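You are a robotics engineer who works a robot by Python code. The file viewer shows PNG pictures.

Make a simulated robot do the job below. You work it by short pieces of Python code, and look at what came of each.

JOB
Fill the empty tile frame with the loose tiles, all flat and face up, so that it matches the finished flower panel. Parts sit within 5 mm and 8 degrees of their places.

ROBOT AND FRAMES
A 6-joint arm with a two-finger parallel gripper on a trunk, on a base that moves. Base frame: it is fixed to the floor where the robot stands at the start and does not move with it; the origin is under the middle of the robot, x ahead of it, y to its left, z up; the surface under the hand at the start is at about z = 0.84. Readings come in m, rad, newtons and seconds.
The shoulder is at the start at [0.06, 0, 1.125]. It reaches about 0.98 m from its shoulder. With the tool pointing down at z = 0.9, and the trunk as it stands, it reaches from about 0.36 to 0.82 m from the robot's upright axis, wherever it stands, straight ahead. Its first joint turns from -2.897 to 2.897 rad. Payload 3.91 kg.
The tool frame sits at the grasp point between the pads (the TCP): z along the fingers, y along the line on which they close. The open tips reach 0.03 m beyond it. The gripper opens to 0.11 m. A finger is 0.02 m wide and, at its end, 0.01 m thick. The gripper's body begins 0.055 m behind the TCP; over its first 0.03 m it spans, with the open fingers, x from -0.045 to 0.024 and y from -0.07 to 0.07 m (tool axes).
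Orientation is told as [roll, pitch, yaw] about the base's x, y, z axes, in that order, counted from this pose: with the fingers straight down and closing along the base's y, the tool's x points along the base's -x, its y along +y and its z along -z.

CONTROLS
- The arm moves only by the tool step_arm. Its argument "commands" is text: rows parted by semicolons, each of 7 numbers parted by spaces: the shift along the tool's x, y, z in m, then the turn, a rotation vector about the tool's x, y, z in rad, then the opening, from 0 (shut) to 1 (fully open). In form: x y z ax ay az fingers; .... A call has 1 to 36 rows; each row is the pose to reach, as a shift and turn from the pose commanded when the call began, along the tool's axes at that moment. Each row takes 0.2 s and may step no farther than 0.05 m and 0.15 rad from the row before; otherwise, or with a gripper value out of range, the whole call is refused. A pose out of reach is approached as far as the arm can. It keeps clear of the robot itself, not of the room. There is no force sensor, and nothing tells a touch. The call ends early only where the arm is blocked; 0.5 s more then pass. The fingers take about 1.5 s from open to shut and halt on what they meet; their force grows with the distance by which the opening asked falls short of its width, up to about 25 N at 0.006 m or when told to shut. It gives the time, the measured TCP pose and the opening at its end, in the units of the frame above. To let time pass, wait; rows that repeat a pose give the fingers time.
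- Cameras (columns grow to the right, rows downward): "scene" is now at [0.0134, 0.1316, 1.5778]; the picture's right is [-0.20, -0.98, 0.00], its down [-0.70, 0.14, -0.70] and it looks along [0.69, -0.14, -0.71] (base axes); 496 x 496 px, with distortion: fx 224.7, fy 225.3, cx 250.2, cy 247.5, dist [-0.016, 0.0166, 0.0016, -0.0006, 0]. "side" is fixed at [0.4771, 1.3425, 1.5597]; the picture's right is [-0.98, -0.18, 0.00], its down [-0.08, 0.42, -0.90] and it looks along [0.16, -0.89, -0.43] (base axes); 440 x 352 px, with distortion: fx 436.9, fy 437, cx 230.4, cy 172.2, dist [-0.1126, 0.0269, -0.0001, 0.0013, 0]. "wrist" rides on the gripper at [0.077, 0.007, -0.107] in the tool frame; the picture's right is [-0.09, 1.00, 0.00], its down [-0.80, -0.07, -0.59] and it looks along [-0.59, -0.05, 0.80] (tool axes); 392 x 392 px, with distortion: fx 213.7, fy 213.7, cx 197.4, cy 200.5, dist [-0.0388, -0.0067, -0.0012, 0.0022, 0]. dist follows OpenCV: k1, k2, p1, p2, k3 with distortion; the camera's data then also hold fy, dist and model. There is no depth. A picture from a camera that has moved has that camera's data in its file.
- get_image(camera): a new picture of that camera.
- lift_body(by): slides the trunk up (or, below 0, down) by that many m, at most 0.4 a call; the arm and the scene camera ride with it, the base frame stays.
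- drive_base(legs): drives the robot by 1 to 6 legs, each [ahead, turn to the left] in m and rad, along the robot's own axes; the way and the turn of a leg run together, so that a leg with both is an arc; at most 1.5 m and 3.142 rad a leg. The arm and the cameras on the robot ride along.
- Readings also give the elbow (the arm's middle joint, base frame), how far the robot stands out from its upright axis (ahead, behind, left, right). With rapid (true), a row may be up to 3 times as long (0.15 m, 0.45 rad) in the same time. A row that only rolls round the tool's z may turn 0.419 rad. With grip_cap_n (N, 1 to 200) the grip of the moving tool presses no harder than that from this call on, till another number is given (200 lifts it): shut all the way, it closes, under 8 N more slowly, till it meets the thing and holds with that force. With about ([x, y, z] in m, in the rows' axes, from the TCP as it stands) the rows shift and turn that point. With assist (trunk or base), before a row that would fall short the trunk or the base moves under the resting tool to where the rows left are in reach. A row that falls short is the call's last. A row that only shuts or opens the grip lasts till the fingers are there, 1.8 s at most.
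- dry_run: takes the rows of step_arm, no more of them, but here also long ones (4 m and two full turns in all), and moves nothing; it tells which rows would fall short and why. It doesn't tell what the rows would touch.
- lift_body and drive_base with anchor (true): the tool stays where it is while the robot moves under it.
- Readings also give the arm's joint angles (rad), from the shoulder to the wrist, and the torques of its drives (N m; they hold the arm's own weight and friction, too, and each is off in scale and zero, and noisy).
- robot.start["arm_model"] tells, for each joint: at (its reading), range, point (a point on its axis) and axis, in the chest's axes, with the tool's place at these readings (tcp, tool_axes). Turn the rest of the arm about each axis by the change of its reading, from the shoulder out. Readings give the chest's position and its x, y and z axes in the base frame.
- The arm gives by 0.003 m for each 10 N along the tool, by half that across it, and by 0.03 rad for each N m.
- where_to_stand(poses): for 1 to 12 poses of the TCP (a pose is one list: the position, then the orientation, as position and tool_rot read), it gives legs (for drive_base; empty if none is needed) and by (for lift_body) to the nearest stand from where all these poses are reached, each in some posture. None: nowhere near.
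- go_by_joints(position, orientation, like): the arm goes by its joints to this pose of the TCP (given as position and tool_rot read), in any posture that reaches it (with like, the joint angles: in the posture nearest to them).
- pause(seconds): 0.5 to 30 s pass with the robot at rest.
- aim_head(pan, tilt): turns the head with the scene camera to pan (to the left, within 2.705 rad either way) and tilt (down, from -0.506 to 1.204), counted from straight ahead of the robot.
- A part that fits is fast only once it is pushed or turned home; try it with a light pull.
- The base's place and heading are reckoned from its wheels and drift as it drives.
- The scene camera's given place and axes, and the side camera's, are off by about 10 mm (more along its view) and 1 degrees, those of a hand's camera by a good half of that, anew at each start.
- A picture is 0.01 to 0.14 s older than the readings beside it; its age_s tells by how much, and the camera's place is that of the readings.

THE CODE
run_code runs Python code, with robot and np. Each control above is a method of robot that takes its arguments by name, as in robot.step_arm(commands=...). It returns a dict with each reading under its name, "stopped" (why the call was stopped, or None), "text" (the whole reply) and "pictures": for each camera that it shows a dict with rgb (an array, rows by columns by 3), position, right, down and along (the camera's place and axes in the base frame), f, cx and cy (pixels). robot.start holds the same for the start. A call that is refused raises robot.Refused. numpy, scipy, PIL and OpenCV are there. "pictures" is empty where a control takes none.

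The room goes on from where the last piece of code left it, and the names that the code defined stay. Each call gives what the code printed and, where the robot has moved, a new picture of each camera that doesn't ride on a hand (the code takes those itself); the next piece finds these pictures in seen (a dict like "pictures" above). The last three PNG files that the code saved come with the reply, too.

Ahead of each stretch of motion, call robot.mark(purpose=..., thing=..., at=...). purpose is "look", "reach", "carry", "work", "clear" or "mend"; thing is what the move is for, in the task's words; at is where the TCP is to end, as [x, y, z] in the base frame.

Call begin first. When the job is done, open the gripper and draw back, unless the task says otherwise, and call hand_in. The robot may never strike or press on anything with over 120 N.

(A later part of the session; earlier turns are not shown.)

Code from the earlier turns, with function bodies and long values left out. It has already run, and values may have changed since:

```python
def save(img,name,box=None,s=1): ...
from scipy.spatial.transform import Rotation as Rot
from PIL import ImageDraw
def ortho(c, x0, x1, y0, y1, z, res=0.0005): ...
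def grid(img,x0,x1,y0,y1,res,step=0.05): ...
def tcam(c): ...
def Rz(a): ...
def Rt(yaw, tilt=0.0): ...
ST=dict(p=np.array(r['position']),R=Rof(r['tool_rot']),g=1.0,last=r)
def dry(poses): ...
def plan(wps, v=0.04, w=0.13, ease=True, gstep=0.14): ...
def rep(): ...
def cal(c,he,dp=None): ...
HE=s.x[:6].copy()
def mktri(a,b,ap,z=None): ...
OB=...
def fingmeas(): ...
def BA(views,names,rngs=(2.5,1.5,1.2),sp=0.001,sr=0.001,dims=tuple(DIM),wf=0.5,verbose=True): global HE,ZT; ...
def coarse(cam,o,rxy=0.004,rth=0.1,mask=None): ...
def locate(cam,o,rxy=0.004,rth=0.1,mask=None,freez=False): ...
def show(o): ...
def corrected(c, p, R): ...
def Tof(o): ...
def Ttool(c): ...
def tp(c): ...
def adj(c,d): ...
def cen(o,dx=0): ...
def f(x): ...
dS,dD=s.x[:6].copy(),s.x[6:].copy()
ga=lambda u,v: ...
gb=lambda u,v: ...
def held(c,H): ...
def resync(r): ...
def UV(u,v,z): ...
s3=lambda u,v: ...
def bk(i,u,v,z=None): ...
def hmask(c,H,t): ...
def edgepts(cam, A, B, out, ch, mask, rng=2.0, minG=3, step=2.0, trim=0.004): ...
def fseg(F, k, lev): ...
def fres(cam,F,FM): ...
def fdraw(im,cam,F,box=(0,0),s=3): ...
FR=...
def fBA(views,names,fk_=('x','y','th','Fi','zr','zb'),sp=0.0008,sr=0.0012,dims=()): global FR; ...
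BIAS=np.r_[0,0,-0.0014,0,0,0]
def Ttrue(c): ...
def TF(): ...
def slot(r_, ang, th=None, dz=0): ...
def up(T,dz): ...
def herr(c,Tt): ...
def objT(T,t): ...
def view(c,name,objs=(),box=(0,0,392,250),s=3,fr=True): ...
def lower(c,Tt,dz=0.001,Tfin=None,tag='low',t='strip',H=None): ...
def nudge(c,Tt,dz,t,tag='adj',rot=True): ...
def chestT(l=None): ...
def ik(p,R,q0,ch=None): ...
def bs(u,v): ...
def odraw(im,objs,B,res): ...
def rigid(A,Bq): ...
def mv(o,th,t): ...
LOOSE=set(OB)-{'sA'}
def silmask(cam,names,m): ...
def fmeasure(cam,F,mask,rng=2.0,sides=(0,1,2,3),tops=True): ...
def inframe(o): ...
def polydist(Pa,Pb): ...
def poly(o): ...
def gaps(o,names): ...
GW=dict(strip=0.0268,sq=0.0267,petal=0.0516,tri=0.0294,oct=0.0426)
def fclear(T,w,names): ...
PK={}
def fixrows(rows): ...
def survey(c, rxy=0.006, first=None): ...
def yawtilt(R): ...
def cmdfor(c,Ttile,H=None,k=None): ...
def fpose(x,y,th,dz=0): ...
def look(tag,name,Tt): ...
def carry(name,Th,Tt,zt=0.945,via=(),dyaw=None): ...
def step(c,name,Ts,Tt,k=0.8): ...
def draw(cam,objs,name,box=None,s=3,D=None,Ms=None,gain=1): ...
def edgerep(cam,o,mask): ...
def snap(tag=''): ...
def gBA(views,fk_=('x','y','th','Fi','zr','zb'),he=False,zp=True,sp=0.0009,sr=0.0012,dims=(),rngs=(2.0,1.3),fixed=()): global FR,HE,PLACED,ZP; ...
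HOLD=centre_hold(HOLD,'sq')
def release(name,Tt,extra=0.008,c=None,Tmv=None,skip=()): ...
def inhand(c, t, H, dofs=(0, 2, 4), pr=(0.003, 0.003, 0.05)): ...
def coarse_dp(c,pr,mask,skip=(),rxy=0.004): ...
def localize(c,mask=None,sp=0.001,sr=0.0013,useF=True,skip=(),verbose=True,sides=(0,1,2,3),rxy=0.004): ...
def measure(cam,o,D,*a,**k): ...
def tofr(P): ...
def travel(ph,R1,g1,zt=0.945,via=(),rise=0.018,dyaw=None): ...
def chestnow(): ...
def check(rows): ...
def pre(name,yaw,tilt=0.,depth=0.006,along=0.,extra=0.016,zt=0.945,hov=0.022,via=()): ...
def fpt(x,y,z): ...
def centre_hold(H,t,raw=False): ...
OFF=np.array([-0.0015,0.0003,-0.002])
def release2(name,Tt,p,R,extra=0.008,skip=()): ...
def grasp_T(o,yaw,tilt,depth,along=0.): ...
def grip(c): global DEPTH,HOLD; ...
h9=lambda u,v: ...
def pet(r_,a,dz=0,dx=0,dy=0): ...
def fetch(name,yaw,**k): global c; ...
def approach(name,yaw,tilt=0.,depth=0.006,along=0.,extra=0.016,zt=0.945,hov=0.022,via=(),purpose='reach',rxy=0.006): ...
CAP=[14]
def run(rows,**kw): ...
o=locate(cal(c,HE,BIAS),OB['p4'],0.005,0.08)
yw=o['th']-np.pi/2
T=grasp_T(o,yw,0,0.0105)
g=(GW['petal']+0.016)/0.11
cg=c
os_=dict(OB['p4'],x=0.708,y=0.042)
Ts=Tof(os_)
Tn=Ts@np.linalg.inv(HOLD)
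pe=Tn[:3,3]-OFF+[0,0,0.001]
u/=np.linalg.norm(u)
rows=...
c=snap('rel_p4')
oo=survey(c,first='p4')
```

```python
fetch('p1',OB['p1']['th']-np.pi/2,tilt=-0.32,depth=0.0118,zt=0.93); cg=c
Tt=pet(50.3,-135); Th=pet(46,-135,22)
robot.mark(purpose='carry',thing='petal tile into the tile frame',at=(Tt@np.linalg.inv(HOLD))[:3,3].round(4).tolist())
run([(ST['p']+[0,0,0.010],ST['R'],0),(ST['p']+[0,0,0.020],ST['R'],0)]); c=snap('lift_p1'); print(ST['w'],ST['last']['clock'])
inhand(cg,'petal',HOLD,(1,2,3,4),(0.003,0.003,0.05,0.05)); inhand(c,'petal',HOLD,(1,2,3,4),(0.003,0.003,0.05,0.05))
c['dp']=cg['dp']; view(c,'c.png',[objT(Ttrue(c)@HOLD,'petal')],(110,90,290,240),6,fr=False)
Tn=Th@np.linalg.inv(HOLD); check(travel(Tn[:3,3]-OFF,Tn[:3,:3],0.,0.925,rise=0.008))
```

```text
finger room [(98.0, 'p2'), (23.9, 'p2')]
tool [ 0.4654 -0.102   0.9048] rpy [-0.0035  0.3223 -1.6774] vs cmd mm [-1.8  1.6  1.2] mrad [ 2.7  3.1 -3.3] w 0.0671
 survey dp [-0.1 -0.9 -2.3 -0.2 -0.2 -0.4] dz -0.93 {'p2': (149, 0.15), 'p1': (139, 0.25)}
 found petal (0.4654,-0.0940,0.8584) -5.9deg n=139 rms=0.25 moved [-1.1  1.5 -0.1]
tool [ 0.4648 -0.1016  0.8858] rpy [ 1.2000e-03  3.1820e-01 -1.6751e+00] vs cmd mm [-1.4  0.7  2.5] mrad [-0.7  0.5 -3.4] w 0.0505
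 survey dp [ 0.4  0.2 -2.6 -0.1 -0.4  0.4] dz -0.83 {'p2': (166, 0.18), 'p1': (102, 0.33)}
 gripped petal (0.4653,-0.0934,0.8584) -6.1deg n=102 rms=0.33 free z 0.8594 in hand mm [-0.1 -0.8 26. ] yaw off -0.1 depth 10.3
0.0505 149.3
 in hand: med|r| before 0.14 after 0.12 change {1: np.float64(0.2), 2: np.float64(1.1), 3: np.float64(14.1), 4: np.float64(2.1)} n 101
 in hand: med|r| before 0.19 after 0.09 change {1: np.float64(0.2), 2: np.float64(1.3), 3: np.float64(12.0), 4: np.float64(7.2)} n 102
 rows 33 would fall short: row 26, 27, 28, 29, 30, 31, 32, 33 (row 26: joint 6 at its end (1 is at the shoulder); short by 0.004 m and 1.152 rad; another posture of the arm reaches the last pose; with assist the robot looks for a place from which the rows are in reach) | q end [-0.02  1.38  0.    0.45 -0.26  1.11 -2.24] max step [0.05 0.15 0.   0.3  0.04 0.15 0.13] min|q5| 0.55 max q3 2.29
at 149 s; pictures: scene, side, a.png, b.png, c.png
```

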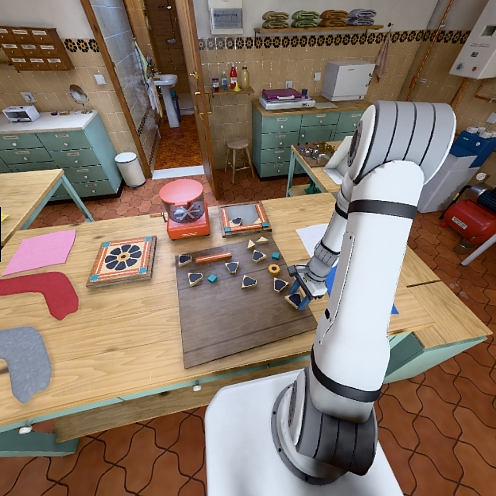

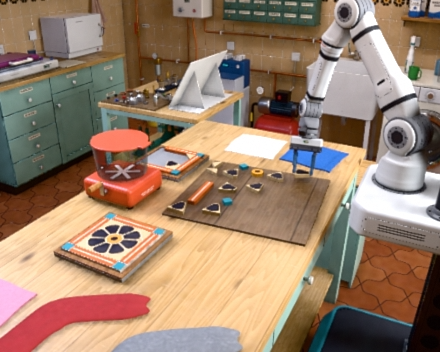

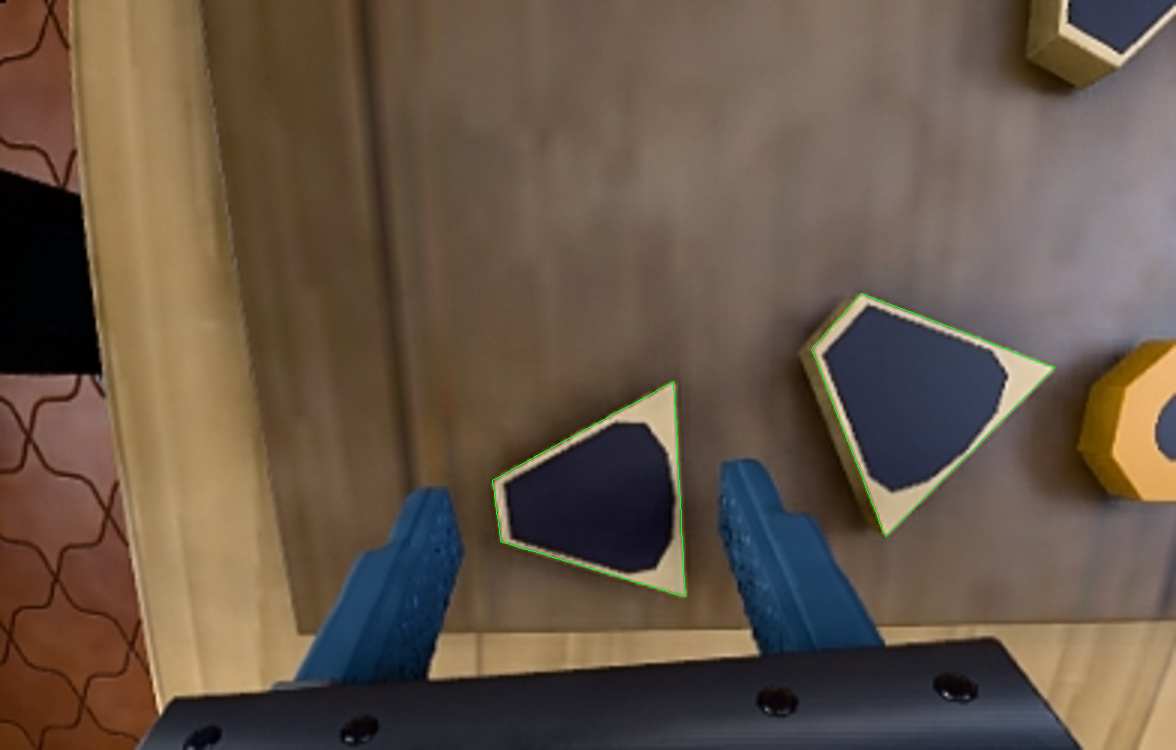

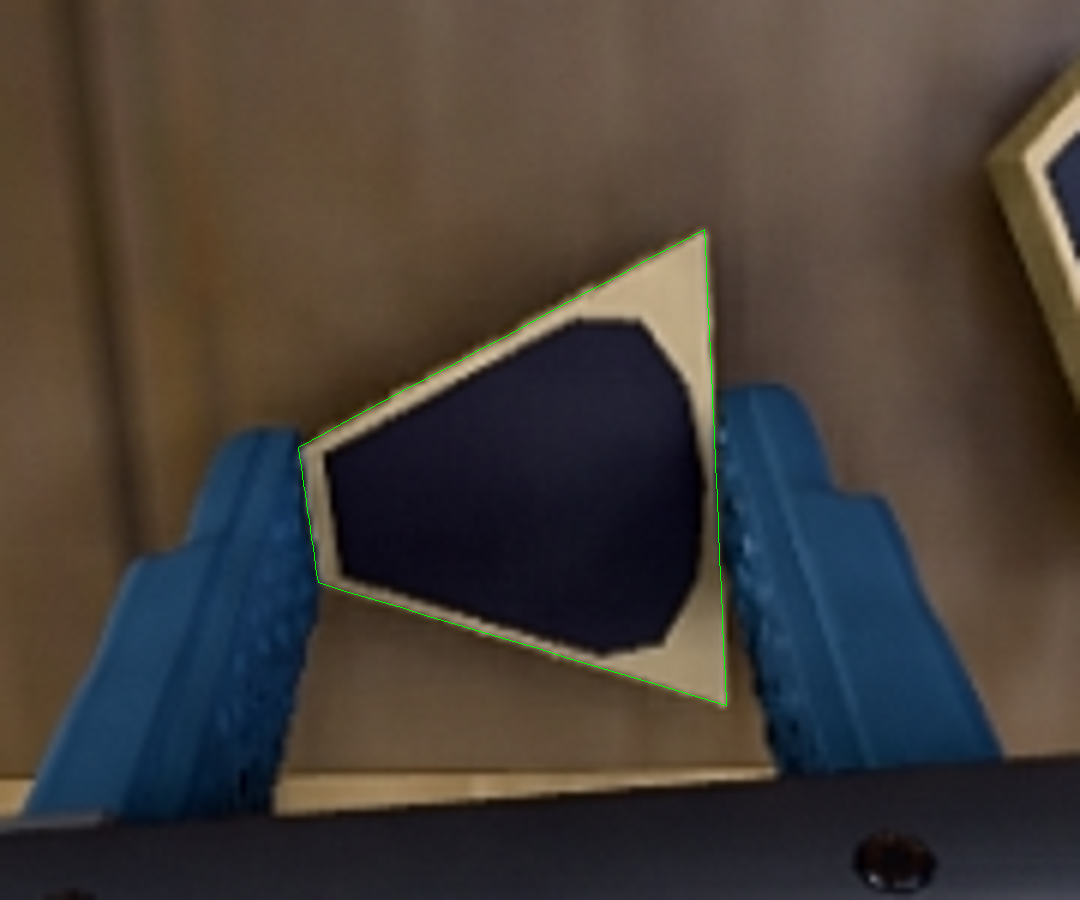

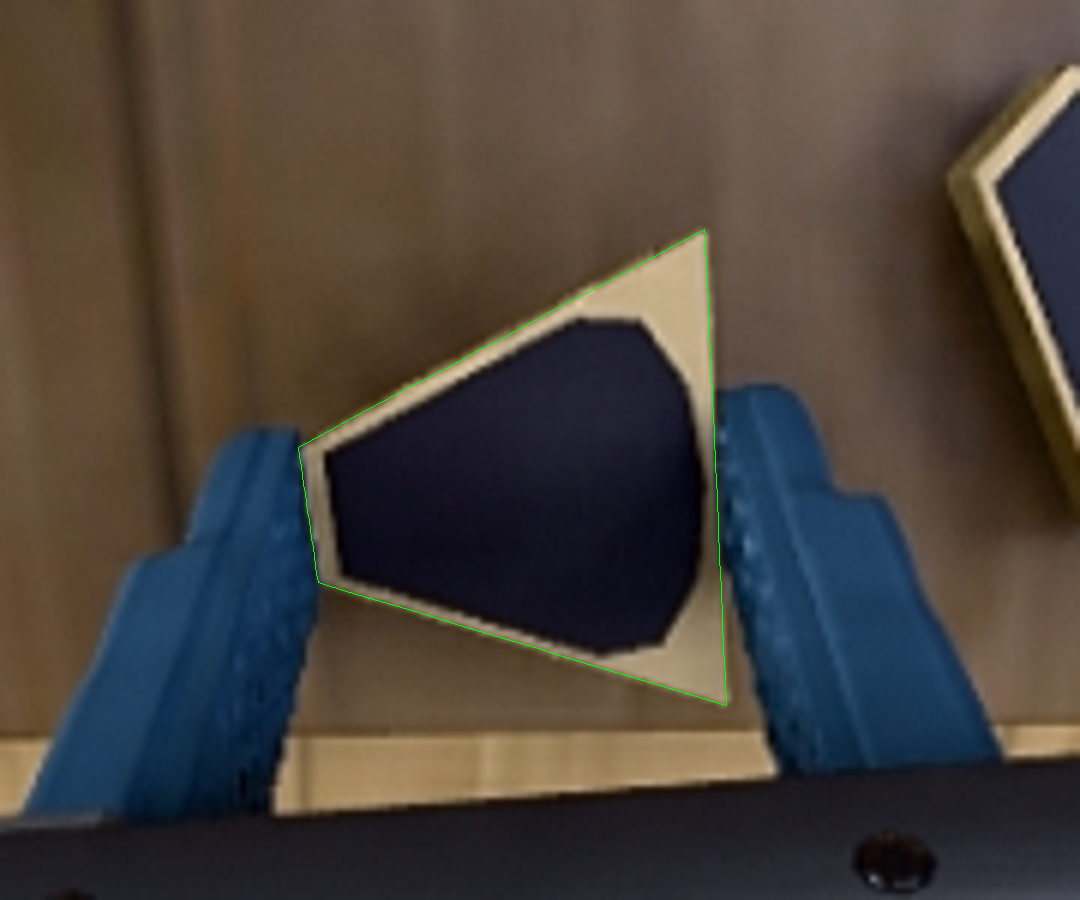

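```python
def rowstr(poses):
    out=[]; prev=np.zeros(3)
    for p,R,g in poses:
        d=ST['R'].T@(np.asarray(p)-ST['p']); a=Rot.from_matrix(ST['R'].T@R).as_rotvec(); n=np.linalg.norm(a)
        if n>1:
            b=a*(1-2*np.pi/n)
            if np.linalg.norm(b-prev)<np.linalg.norm(a-prev): a=b
        prev=a; out.append(' '.join(f'{x:.5f}' for x in (*d,*a,g)))
    return '; '.join(out)
rows=travel(Tn[:3,3]-OFF,Tn[:3,:3],0.,0.925,rise=0.008); txt=dry(rows); print(len(rows),txt)
if txt.startswith('every'):
    try: run(rows)
    except robot.Refused as e: print('refused',e); run(rows[:20]); run(rows[20:])
    c=look('car','p1',Tt); inhand(c,'petal',HOLD,(1,2,3,4),(0.003,0.003,0.05,0.05))
```

```text
33 every row is in reach
 loc dp [-0.3 -0.3 -0.8 -0.8  0.2 -0.2] med|r| 0.18 {'sA': (20, 0.54), 'q2': (46, 0.08), 'sC': (150, 0.18), 'sB': (43, 0.28), 't1': (29, 0.16), 'p3': (4, 0.47)} [(0, 1, 77, -0.01), (0, 0, 76, -0.41), (1, 1, 7, 0.23), (1, 0, 8, 0.08)]
 held tile off target (frame axes) mm [ 3.93  4.14 23.56] mrad [-5.8 -3.  -1.4]
 seen-cmd [-0.4  1.3 -0.5] held at [ -31.6  -31.4 -135.1] slip [ 0.1 -0.1 -0.2] gaps {'sA': 6.1, 't1': 7.6, 'sC': 6.5} w 0.0505 tq -31.62
 in hand: med|r| before 0.3 after 0.15 change {1: np.float64(0.4), 2: np.float64(2.3), 3: np.float64(16.9), 4: np.float64(21.8)} n 86
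at 156 s; pictures: scene, side, c.png
```

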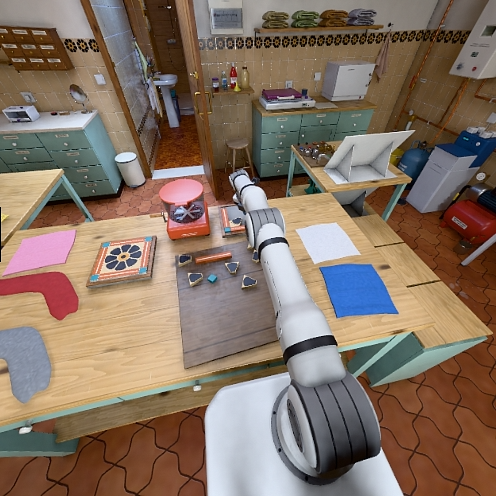

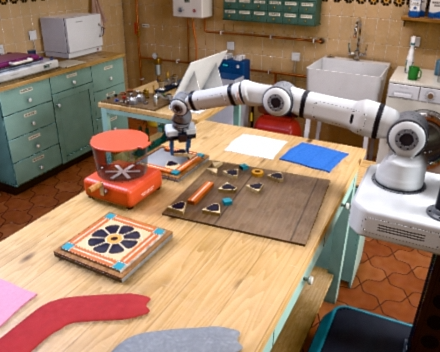

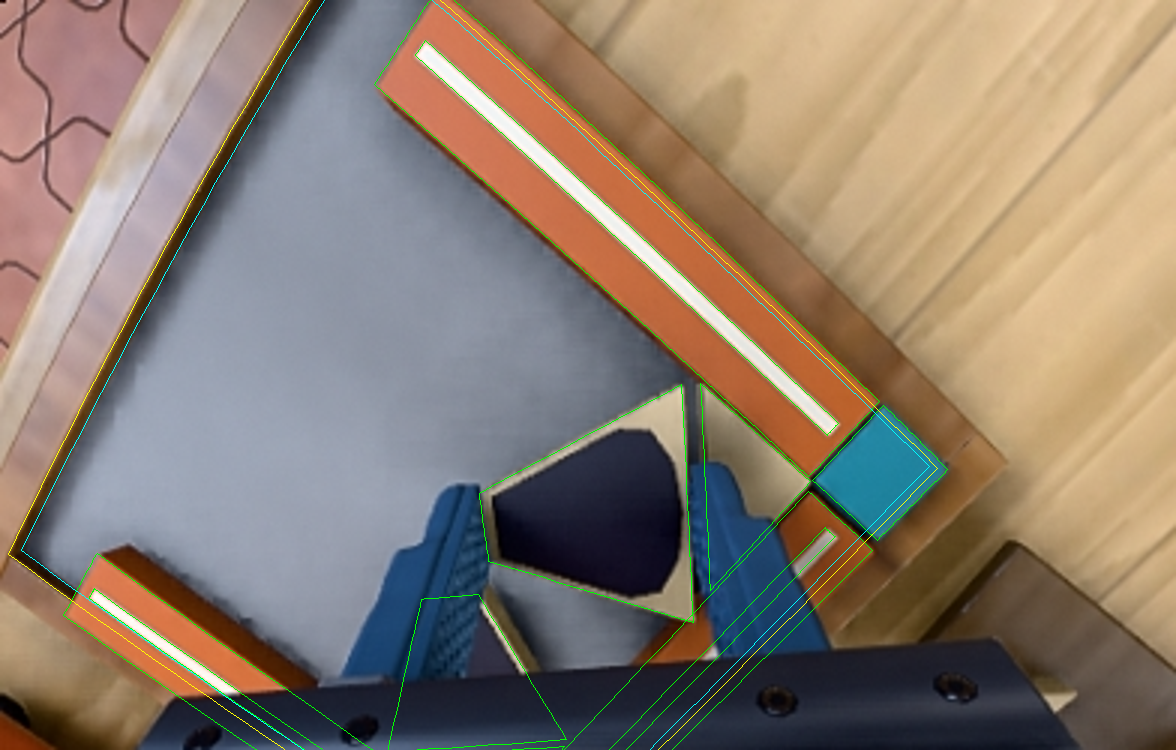

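```python
c=step(c,'p1',[pet(47,-135,19),pet(48,-135,13.5),pet(49.3,-135,11.8),pet(50.2,-135,11.5)],Tt,k=0.6)
```

```text
loc dp [-0.5 -0.9 -0.6  0.5  0.7 -0.4] med|r| 0.18 {'sA': (15, 0.62), 'q2': (49, 0.11), 'sC': (155, 0.12), 'sB': (41, 0.36), 't1': (19, 0.13)} [(0, 1, 69, 0.06), (0, 0, 66, -0.7)]
 held tile off target (frame axes) mm [ 0.05 -0.66 12.09] mrad [ 4.9  5.5 -1.6]
 seen-cmd [-0.9  0.1 -0.4] held at [ -35.5  -36.2 -135.1] slip [ 0.1  0.1 -0. ] gaps {'sA': 2.3, 't1': 1.4, 'sC': 1.7} w 0.0505 tq -32.16
at 157 s; pictures: scene, side, c.png
```

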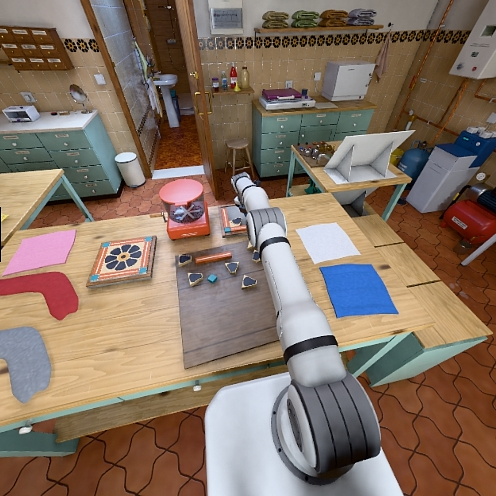

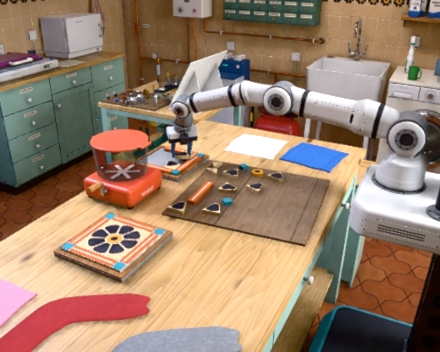

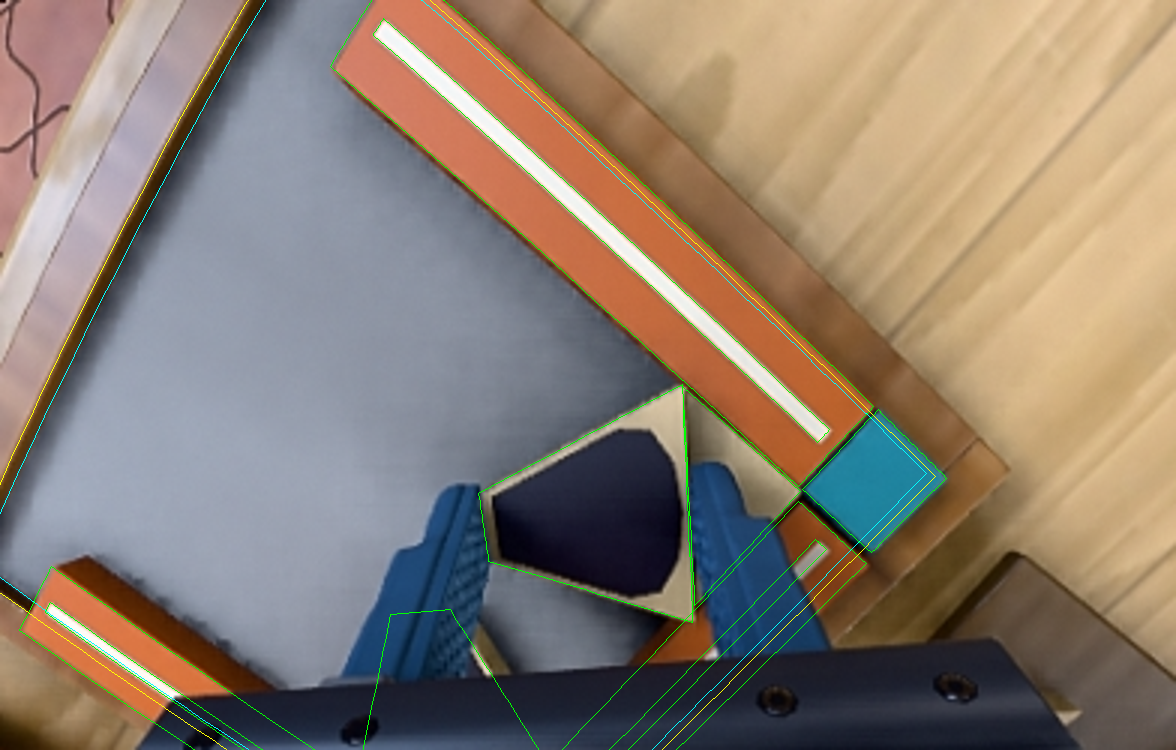

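```python
c=release2('p1',Tt,None,ST['R'])
Sx=adj(seen['scene'],dS); 
B=(-0.6,3.4,-2.6,1.6)
grid(ortho(tcam(Sx),*B,0.0,0.004),*B,0.004,0.25).save('a.png')
save(Sx['rgb'],'b.png',(280,60,496,400),3.5)
```

```text
loc dp [-0.3 -0.9 -0.5  0.4  1.2 -0.4] med|r| 0.17 {'sA': (8, 0.57), 'q2': (46, 0.11), 'sC': (155, 0.13), 'sB': (41, 0.36), 't1': (49, 0.16)} [(0, 1, 69, 0.04), (0, 0, 64, -0.69)]
 released p1 petal (0.9446,-0.1597,0.8641) -150.2deg n=144 rms=0.38 in frame [ -35.1  -36.2 -134.9] target [ -35.6  -35.6 -135. ] gaps {'sC': 1.7, 'sA': 2.6, 't1': 1.8} free z 0.8652 tq -31.18
at 158 s; pictures: scene, side, c.png, a.png, b.png
```

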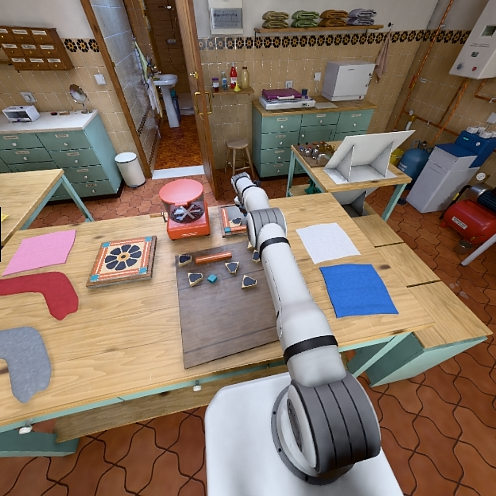

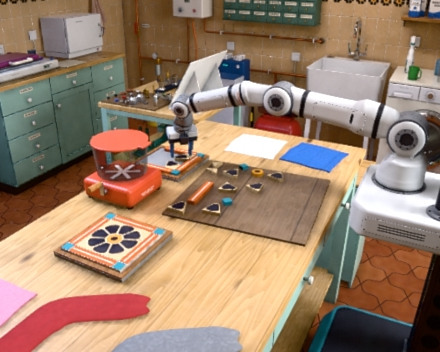

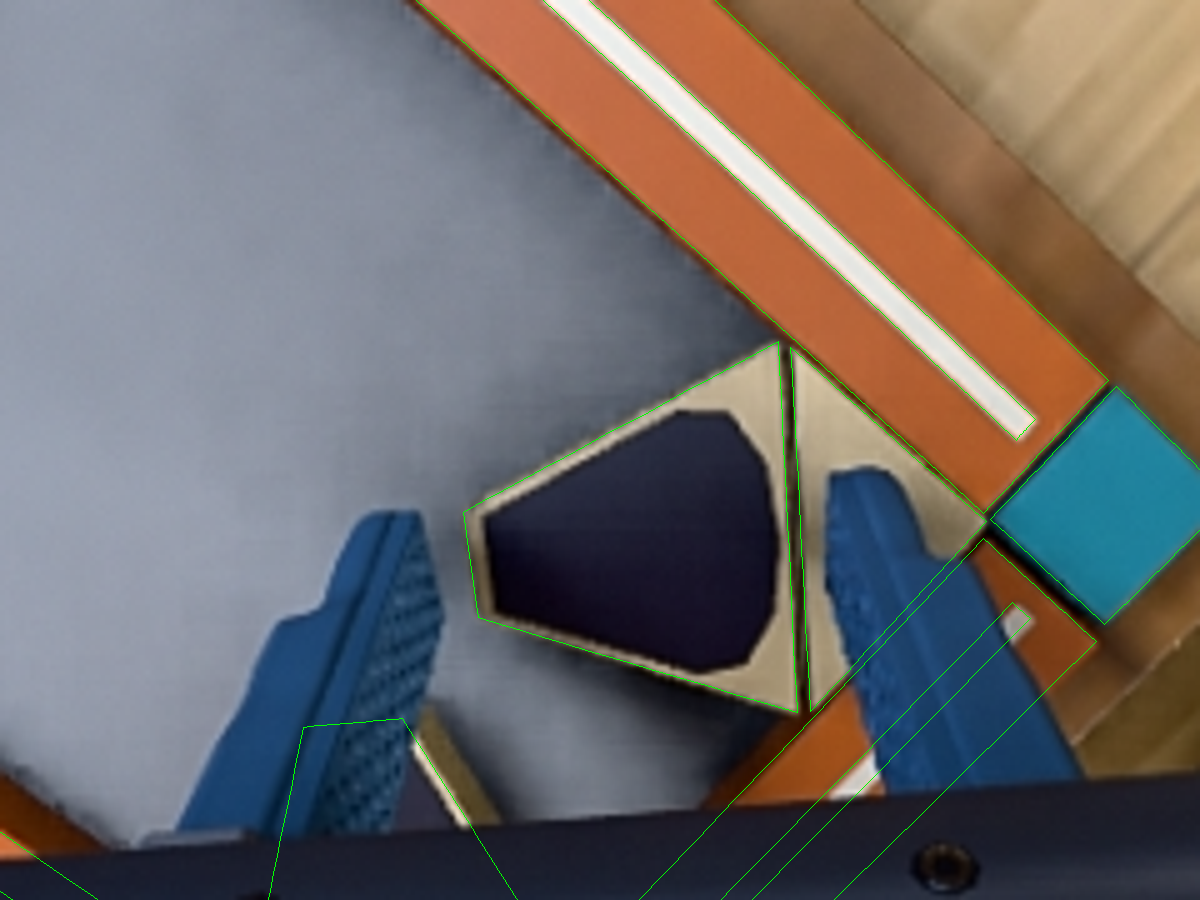

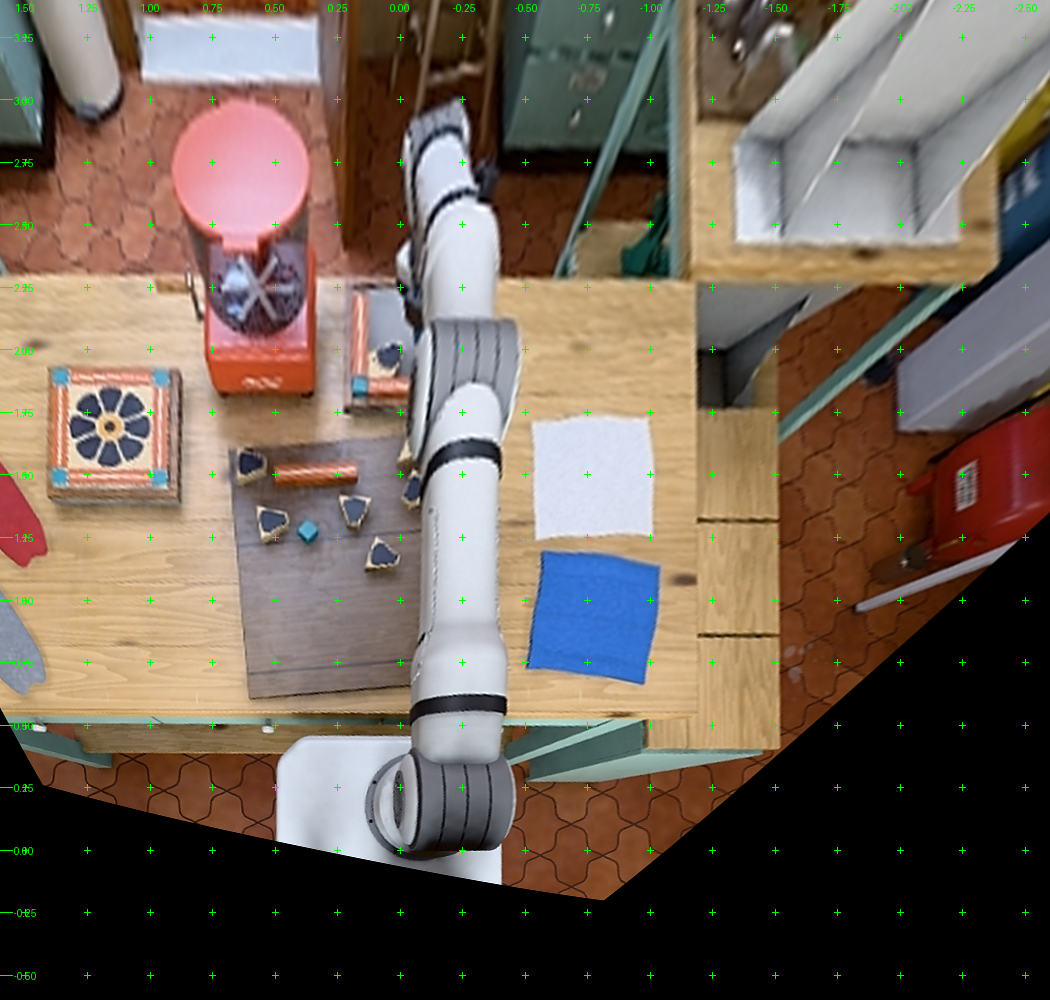

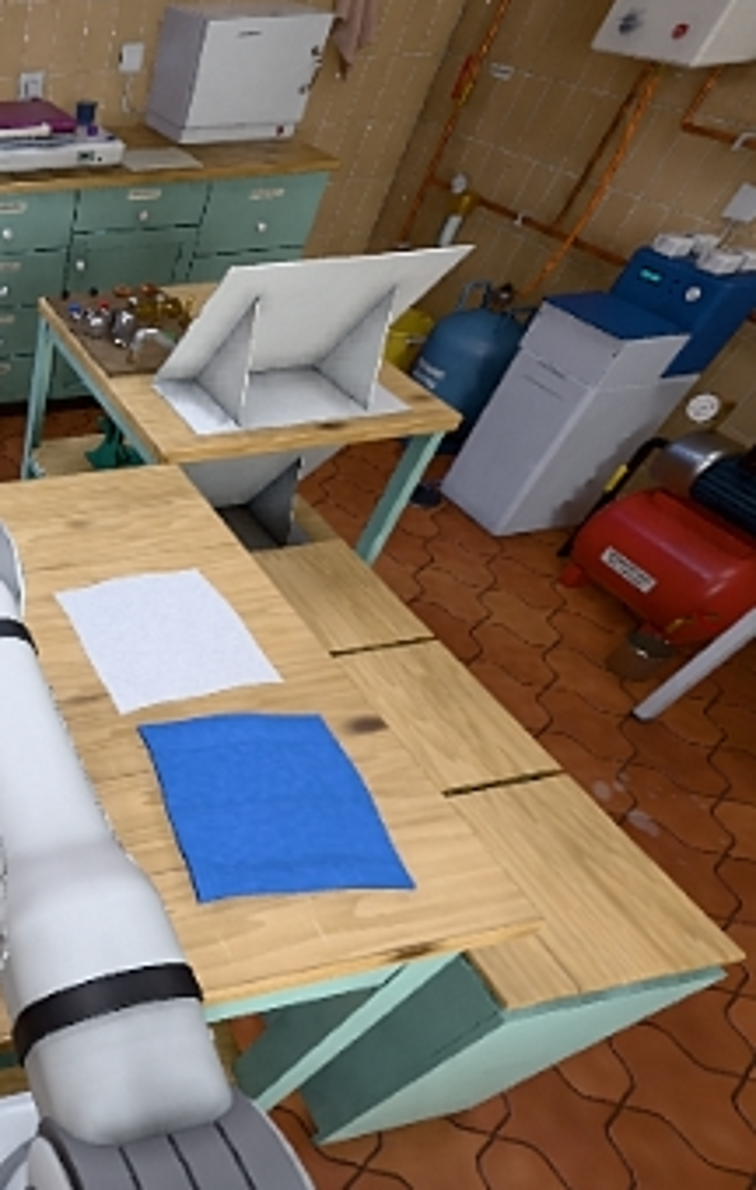

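```python
bx,by,bh=ST['last']['robot x, y, heading']
pt=np.array([bx,by,0])+Rz(bh)@[0.37,0,1.10]
robot.mark(purpose='clear',thing='petal tile',at=pt.round(4).tolist())
p0=ST['p'].copy(); u=Rz(bh)@[-1,0,0]
rows=plan([(p0+[0,0,0.02],ST['R'],ST['g']),(p0+u*0.04+[0,0,0.05],ST['R'],ST['g']),((p0+pt)/2+[0,0,0.02],Rt(bh+1.15,-0.12),0.5),(pt,Rt(bh),0.42)],v=0.047,w=0.14)
check(rows); run(fixrows(rows)); rep(); print(ST['last']['stands out'])
c=snap('tuck'); save(c['rgb'],'a.png',None,2)
NEAR=dict(FR=dict(FR),OB={n:dict(o) for n,o in OB.items()})
print({n:np.round(inframe(OB[n]),1).tolist() for n in sorted(LOOSE)})
```

```text
rows 20 every row is in reach | q end [-0.01 -0.07  0.    2.38 -0.    0.83  0.01] max step [0.01 0.21 0.   0.36 0.03 0.14 0.15] min|q5| 0.82 max q3 2.38
t 163.2 p [0.466  0.0123 1.1016] rpy [-0.002, -0.004, -0.265] err mm [0.  0.9 1.6] mrad [-3.  -3.3 -5. ] w 0.0463 base [0.1083, 0.1066, -0.26] chest z 1.1244 q [-0.012, -0.075, 0.0, 2.381, -0.002, 0.833, 0.019]
[0.414, 0.26, 0.263, 0.263]
{'oc': [-352.1, -64.4, 48.1], 'p2': [-432.8, -62.4, -36.3], 'p4': [-314.9, 96.8, -2.9], 'p5': [-392.8, 46.3, 71.4], 'p6': [-331.8, 244.6, 98.2], 'p7': [-274.6, -12.4, -44.1], 'p8': [-238.1, 291.0, 85.8], 'q3': [-349.9, 180.7, 46.2], 'q4': [-284.0, -90.3, -29.2], 'sD': [-242.0, 167.8, 93.8], 't3': [-177.6, -57.3, -3.7], 't4': [-201.6, -4.5, -111.7]}
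at 163 s; pictures: scene, side, a.png
```

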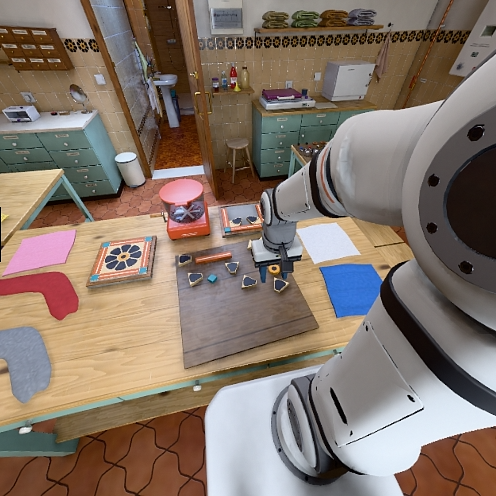

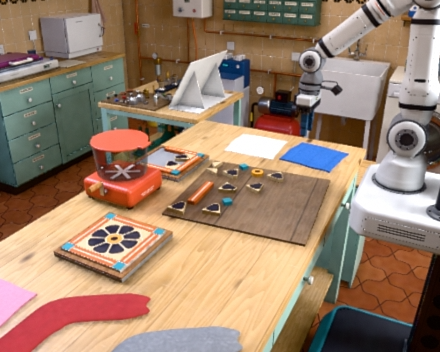

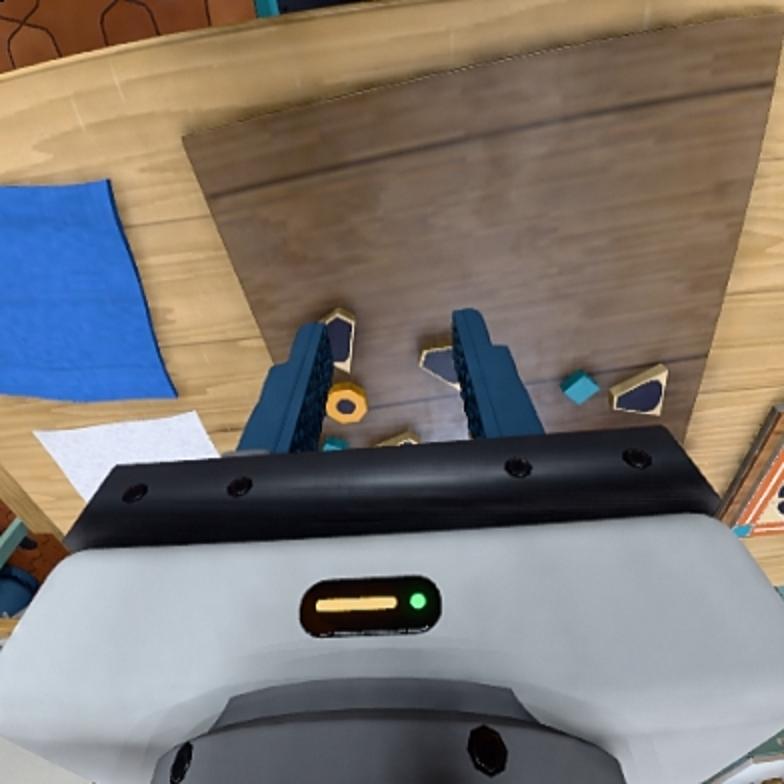

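```python
THF=FR['th']; TH=THF; RT=Rz(TH)
def base_uv():
    bx,by,bh=ST['last']['robot x, y, heading']; p=RT.T@[bx,by,0]; return p[0].round(3),p[1].round(3),round(np.degrees(bh-TH),1)
print('start',base_uv(),'frame',(RT.T@[FR['x'],FR['y'],0]).round(3))
goal=RT@((RT.T@[FR['x'],FR['y'],0])+[0.085,0,1.10])
robot.mark(purpose='reach',thing='far side of the table, to reach the rest of the tile frame',at=goal.round(3).tolist())
r=robot.drive_base(legs=[[-0.08,0],[-0.2,-1.575]]); resync(r); print(r['stopped'],base_uv())
def floorview(name='a.png',B=(-0.8,3.2,-2.4,1.0),res=0.004):
    S=robot.get_image(camera='scene')['pictures']['scene']; S=adj(S,np.r_[0,0,0,dS[3:]]); S['position']=S['position']+Rz(ST['last']['robot x, y, heading'][2])@dS[:3]
    im=grid(ortho(tcam(S),*B,0.0,res),*B,res,0.25); d=ImageDraw.Draw(im); u,v,h=base_uv()
    Pb=(np.array([[.26,.263,0],[-.26,.263,0],[-.26,-.263,0],[.26,-.263,0],[.26,.263,0]])@Rz(np.radians(h)).T)[:,:2]+[u,v]
    d.line([((B[3]-p[1])/res,(B[1]-p[0])/res) for p in Pb],fill=(255,255,0),width=2); im.save(name); save(S['rgb'],'b.png',None,2.2); return S
S2=floorview()
```

```text
start (np.float64(0.076), np.float64(0.131), np.float64(0.4)) frame [0.988 0.131 0.   ]
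None (np.float64(-0.124), np.float64(0.253), np.float64(-88.5))
at 169 s; pictures: scene, side, a.png, b.png
```

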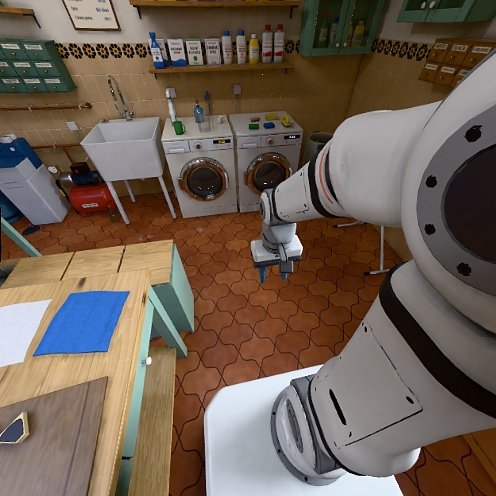

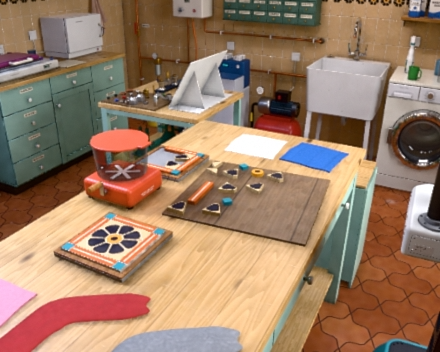

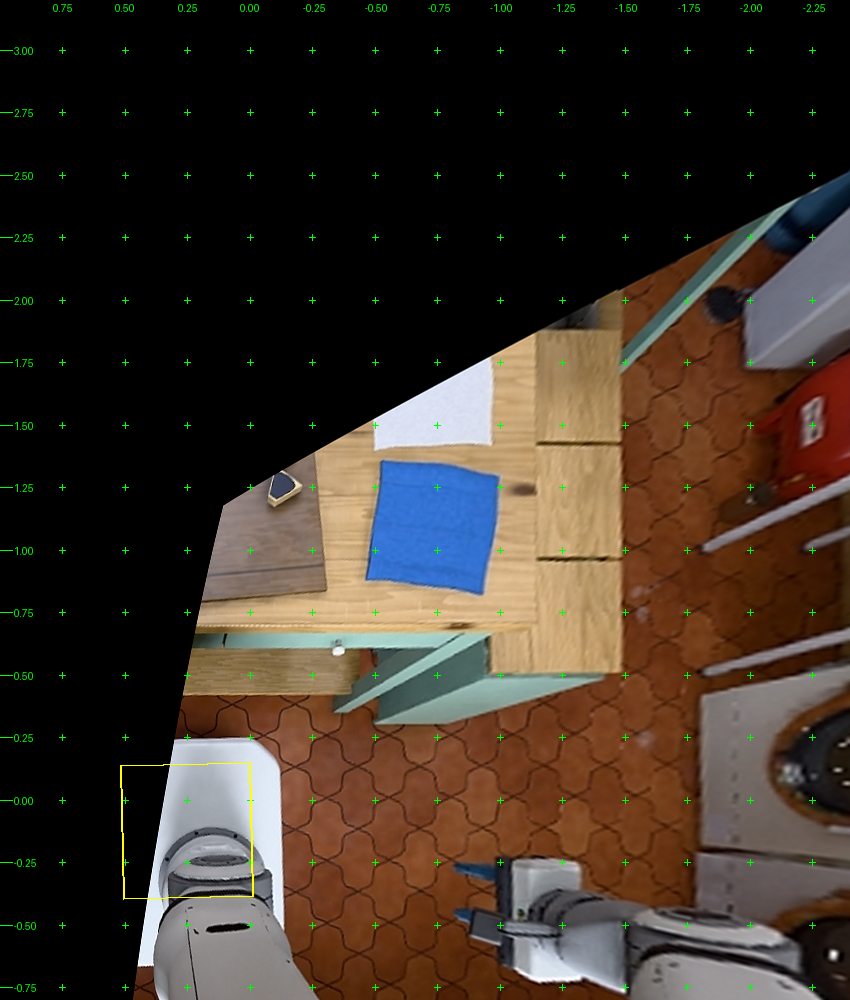

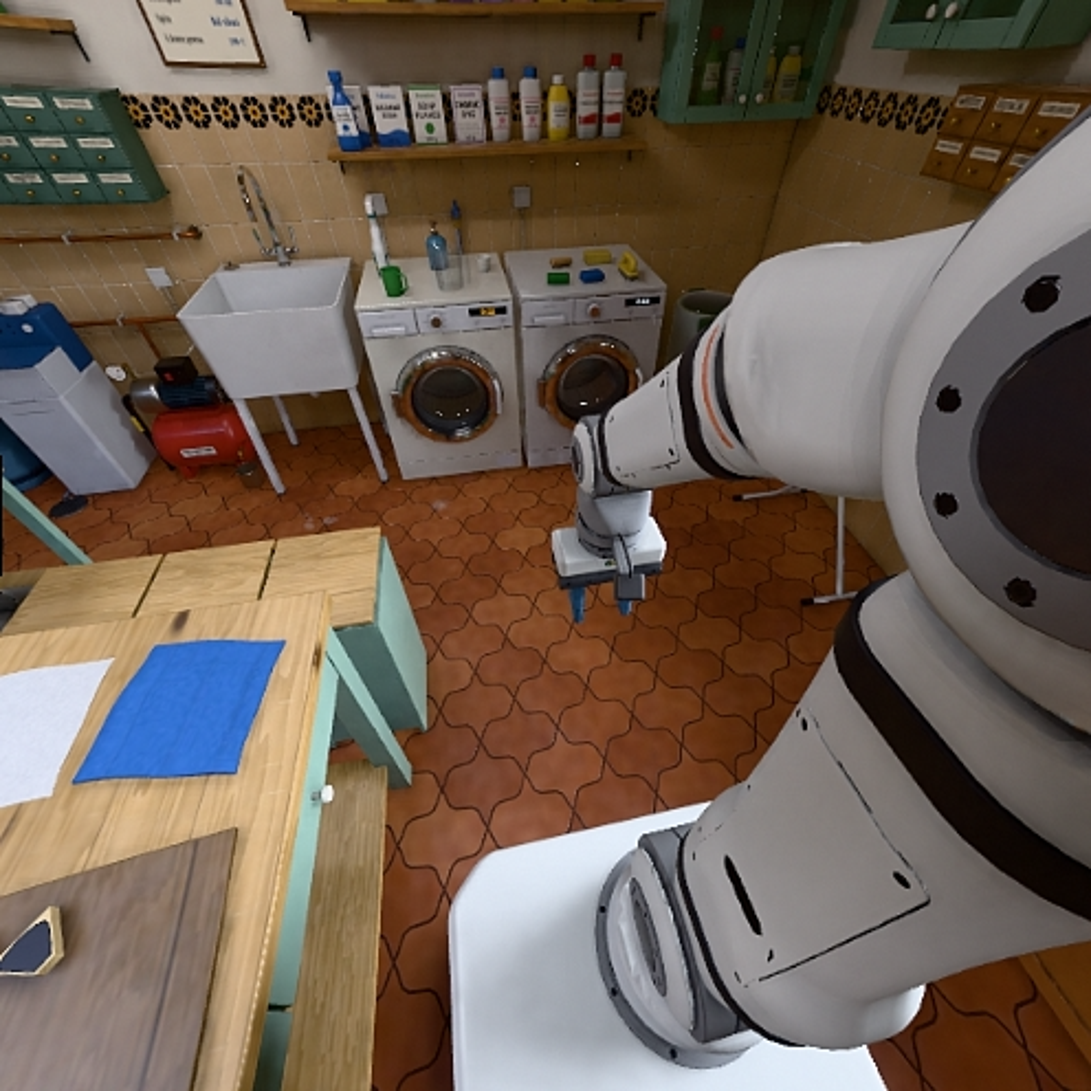

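```python
print(base_uv())
import inspect
floorview()
print({k:v for k,v in ST['last'].items() if k not in('pictures','text')})
```

```text
(np.float64(-0.124), np.float64(0.253), np.float64(-88.5))
{'stopped': None, 'clock': 168.7, 'position': [-0.138, -0.0846, 1.1012], 'tool_rot': [0.0, -0.005, -1.818], 'width': 0.0463, 'joint angles': [-0.012, -0.075, 0.0, 2.381, -0.002, 0.833, 0.019], 'joint torques': [-0.73, -7.69, -0.3, -6.62, 0.05, 0.09, 0.08], 'elbow': [-0.071, 0.2117, 1.5266], 'trunk travel left (down, up)': [-0.55, 0.06], 'robot x, y, heading': [-0.0529, 0.2765, -1.811], 'stands out': [0.414, 0.26, 0.263, 0.263], 'chest position': [-0.0539, 0.274, 1.1247], 'chest axes': [[-0.2398, -0.9708, -0.0003], [0.9708, -0.2398, -0.0002], [0.0002, -0.0004, 1.0]], 'head pan, tilt': [-0.199, 0.799]}
at 169 s; pictures: a.png, b.png
```

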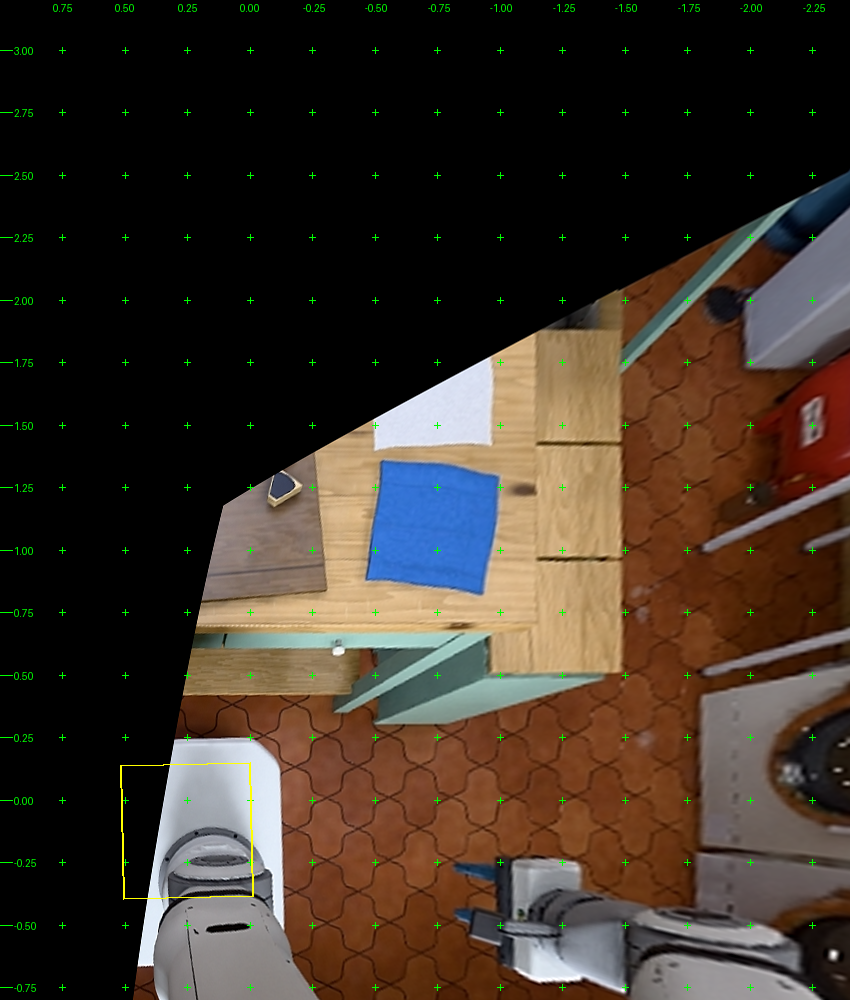

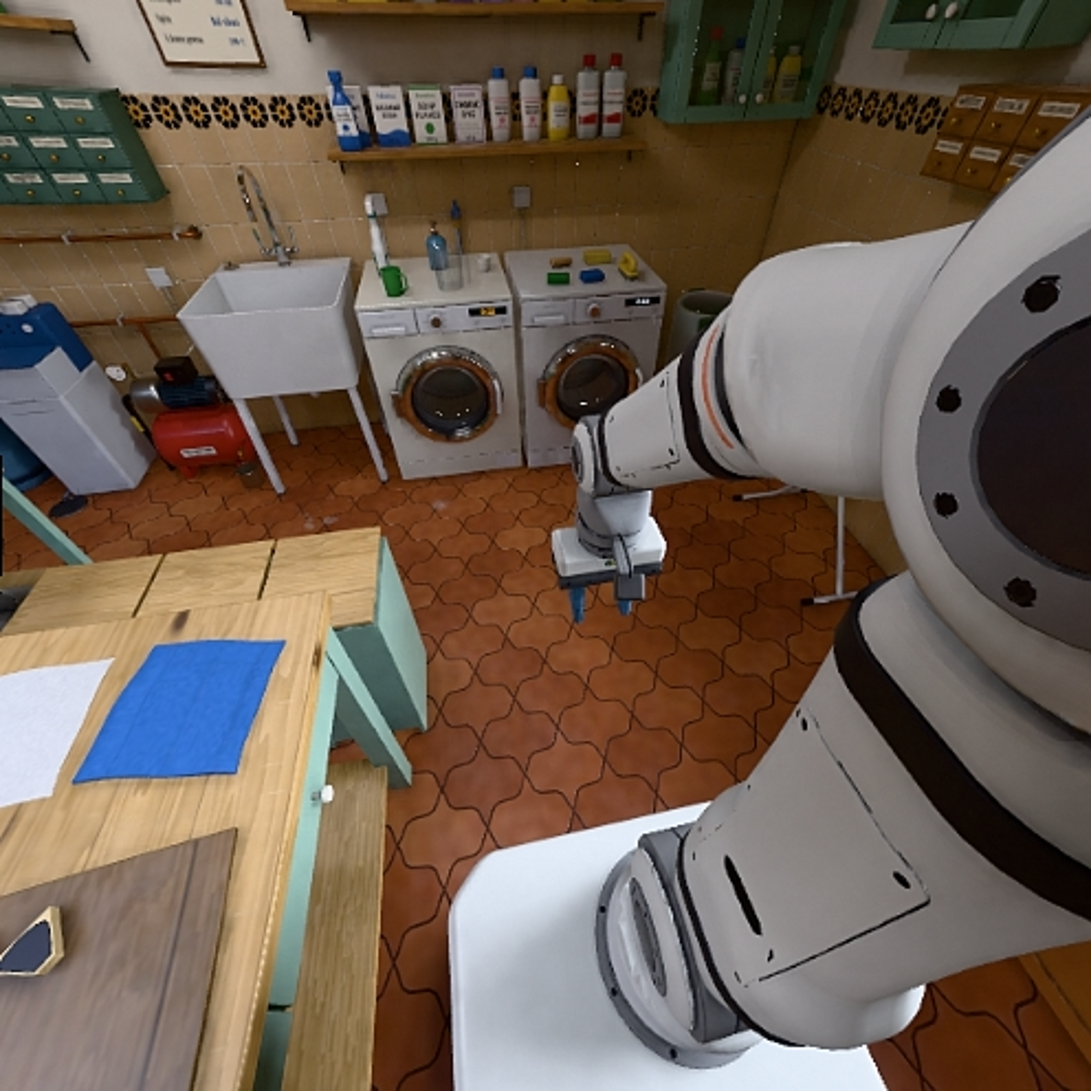

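```python
robot.mark(purpose='reach',thing='far side of the table, for the remaining tiles',at=[float(x) for x in np.r_[(RT@np.array([1.08,0.13,0]))[:2],1.10]])
a=np.radians(81.5)
r=robot.drive_base(legs=[[1.16,0.0],[0.43*a,float(a)]]); resync(r); print(r['stopped'],r['clock'],base_uv())
S=floorview()
```

```text
None 180.4 (np.float64(0.288), np.float64(-1.258), np.float64(-5.2))
at 180 s; pictures: scene, side, a.png, b.png
```

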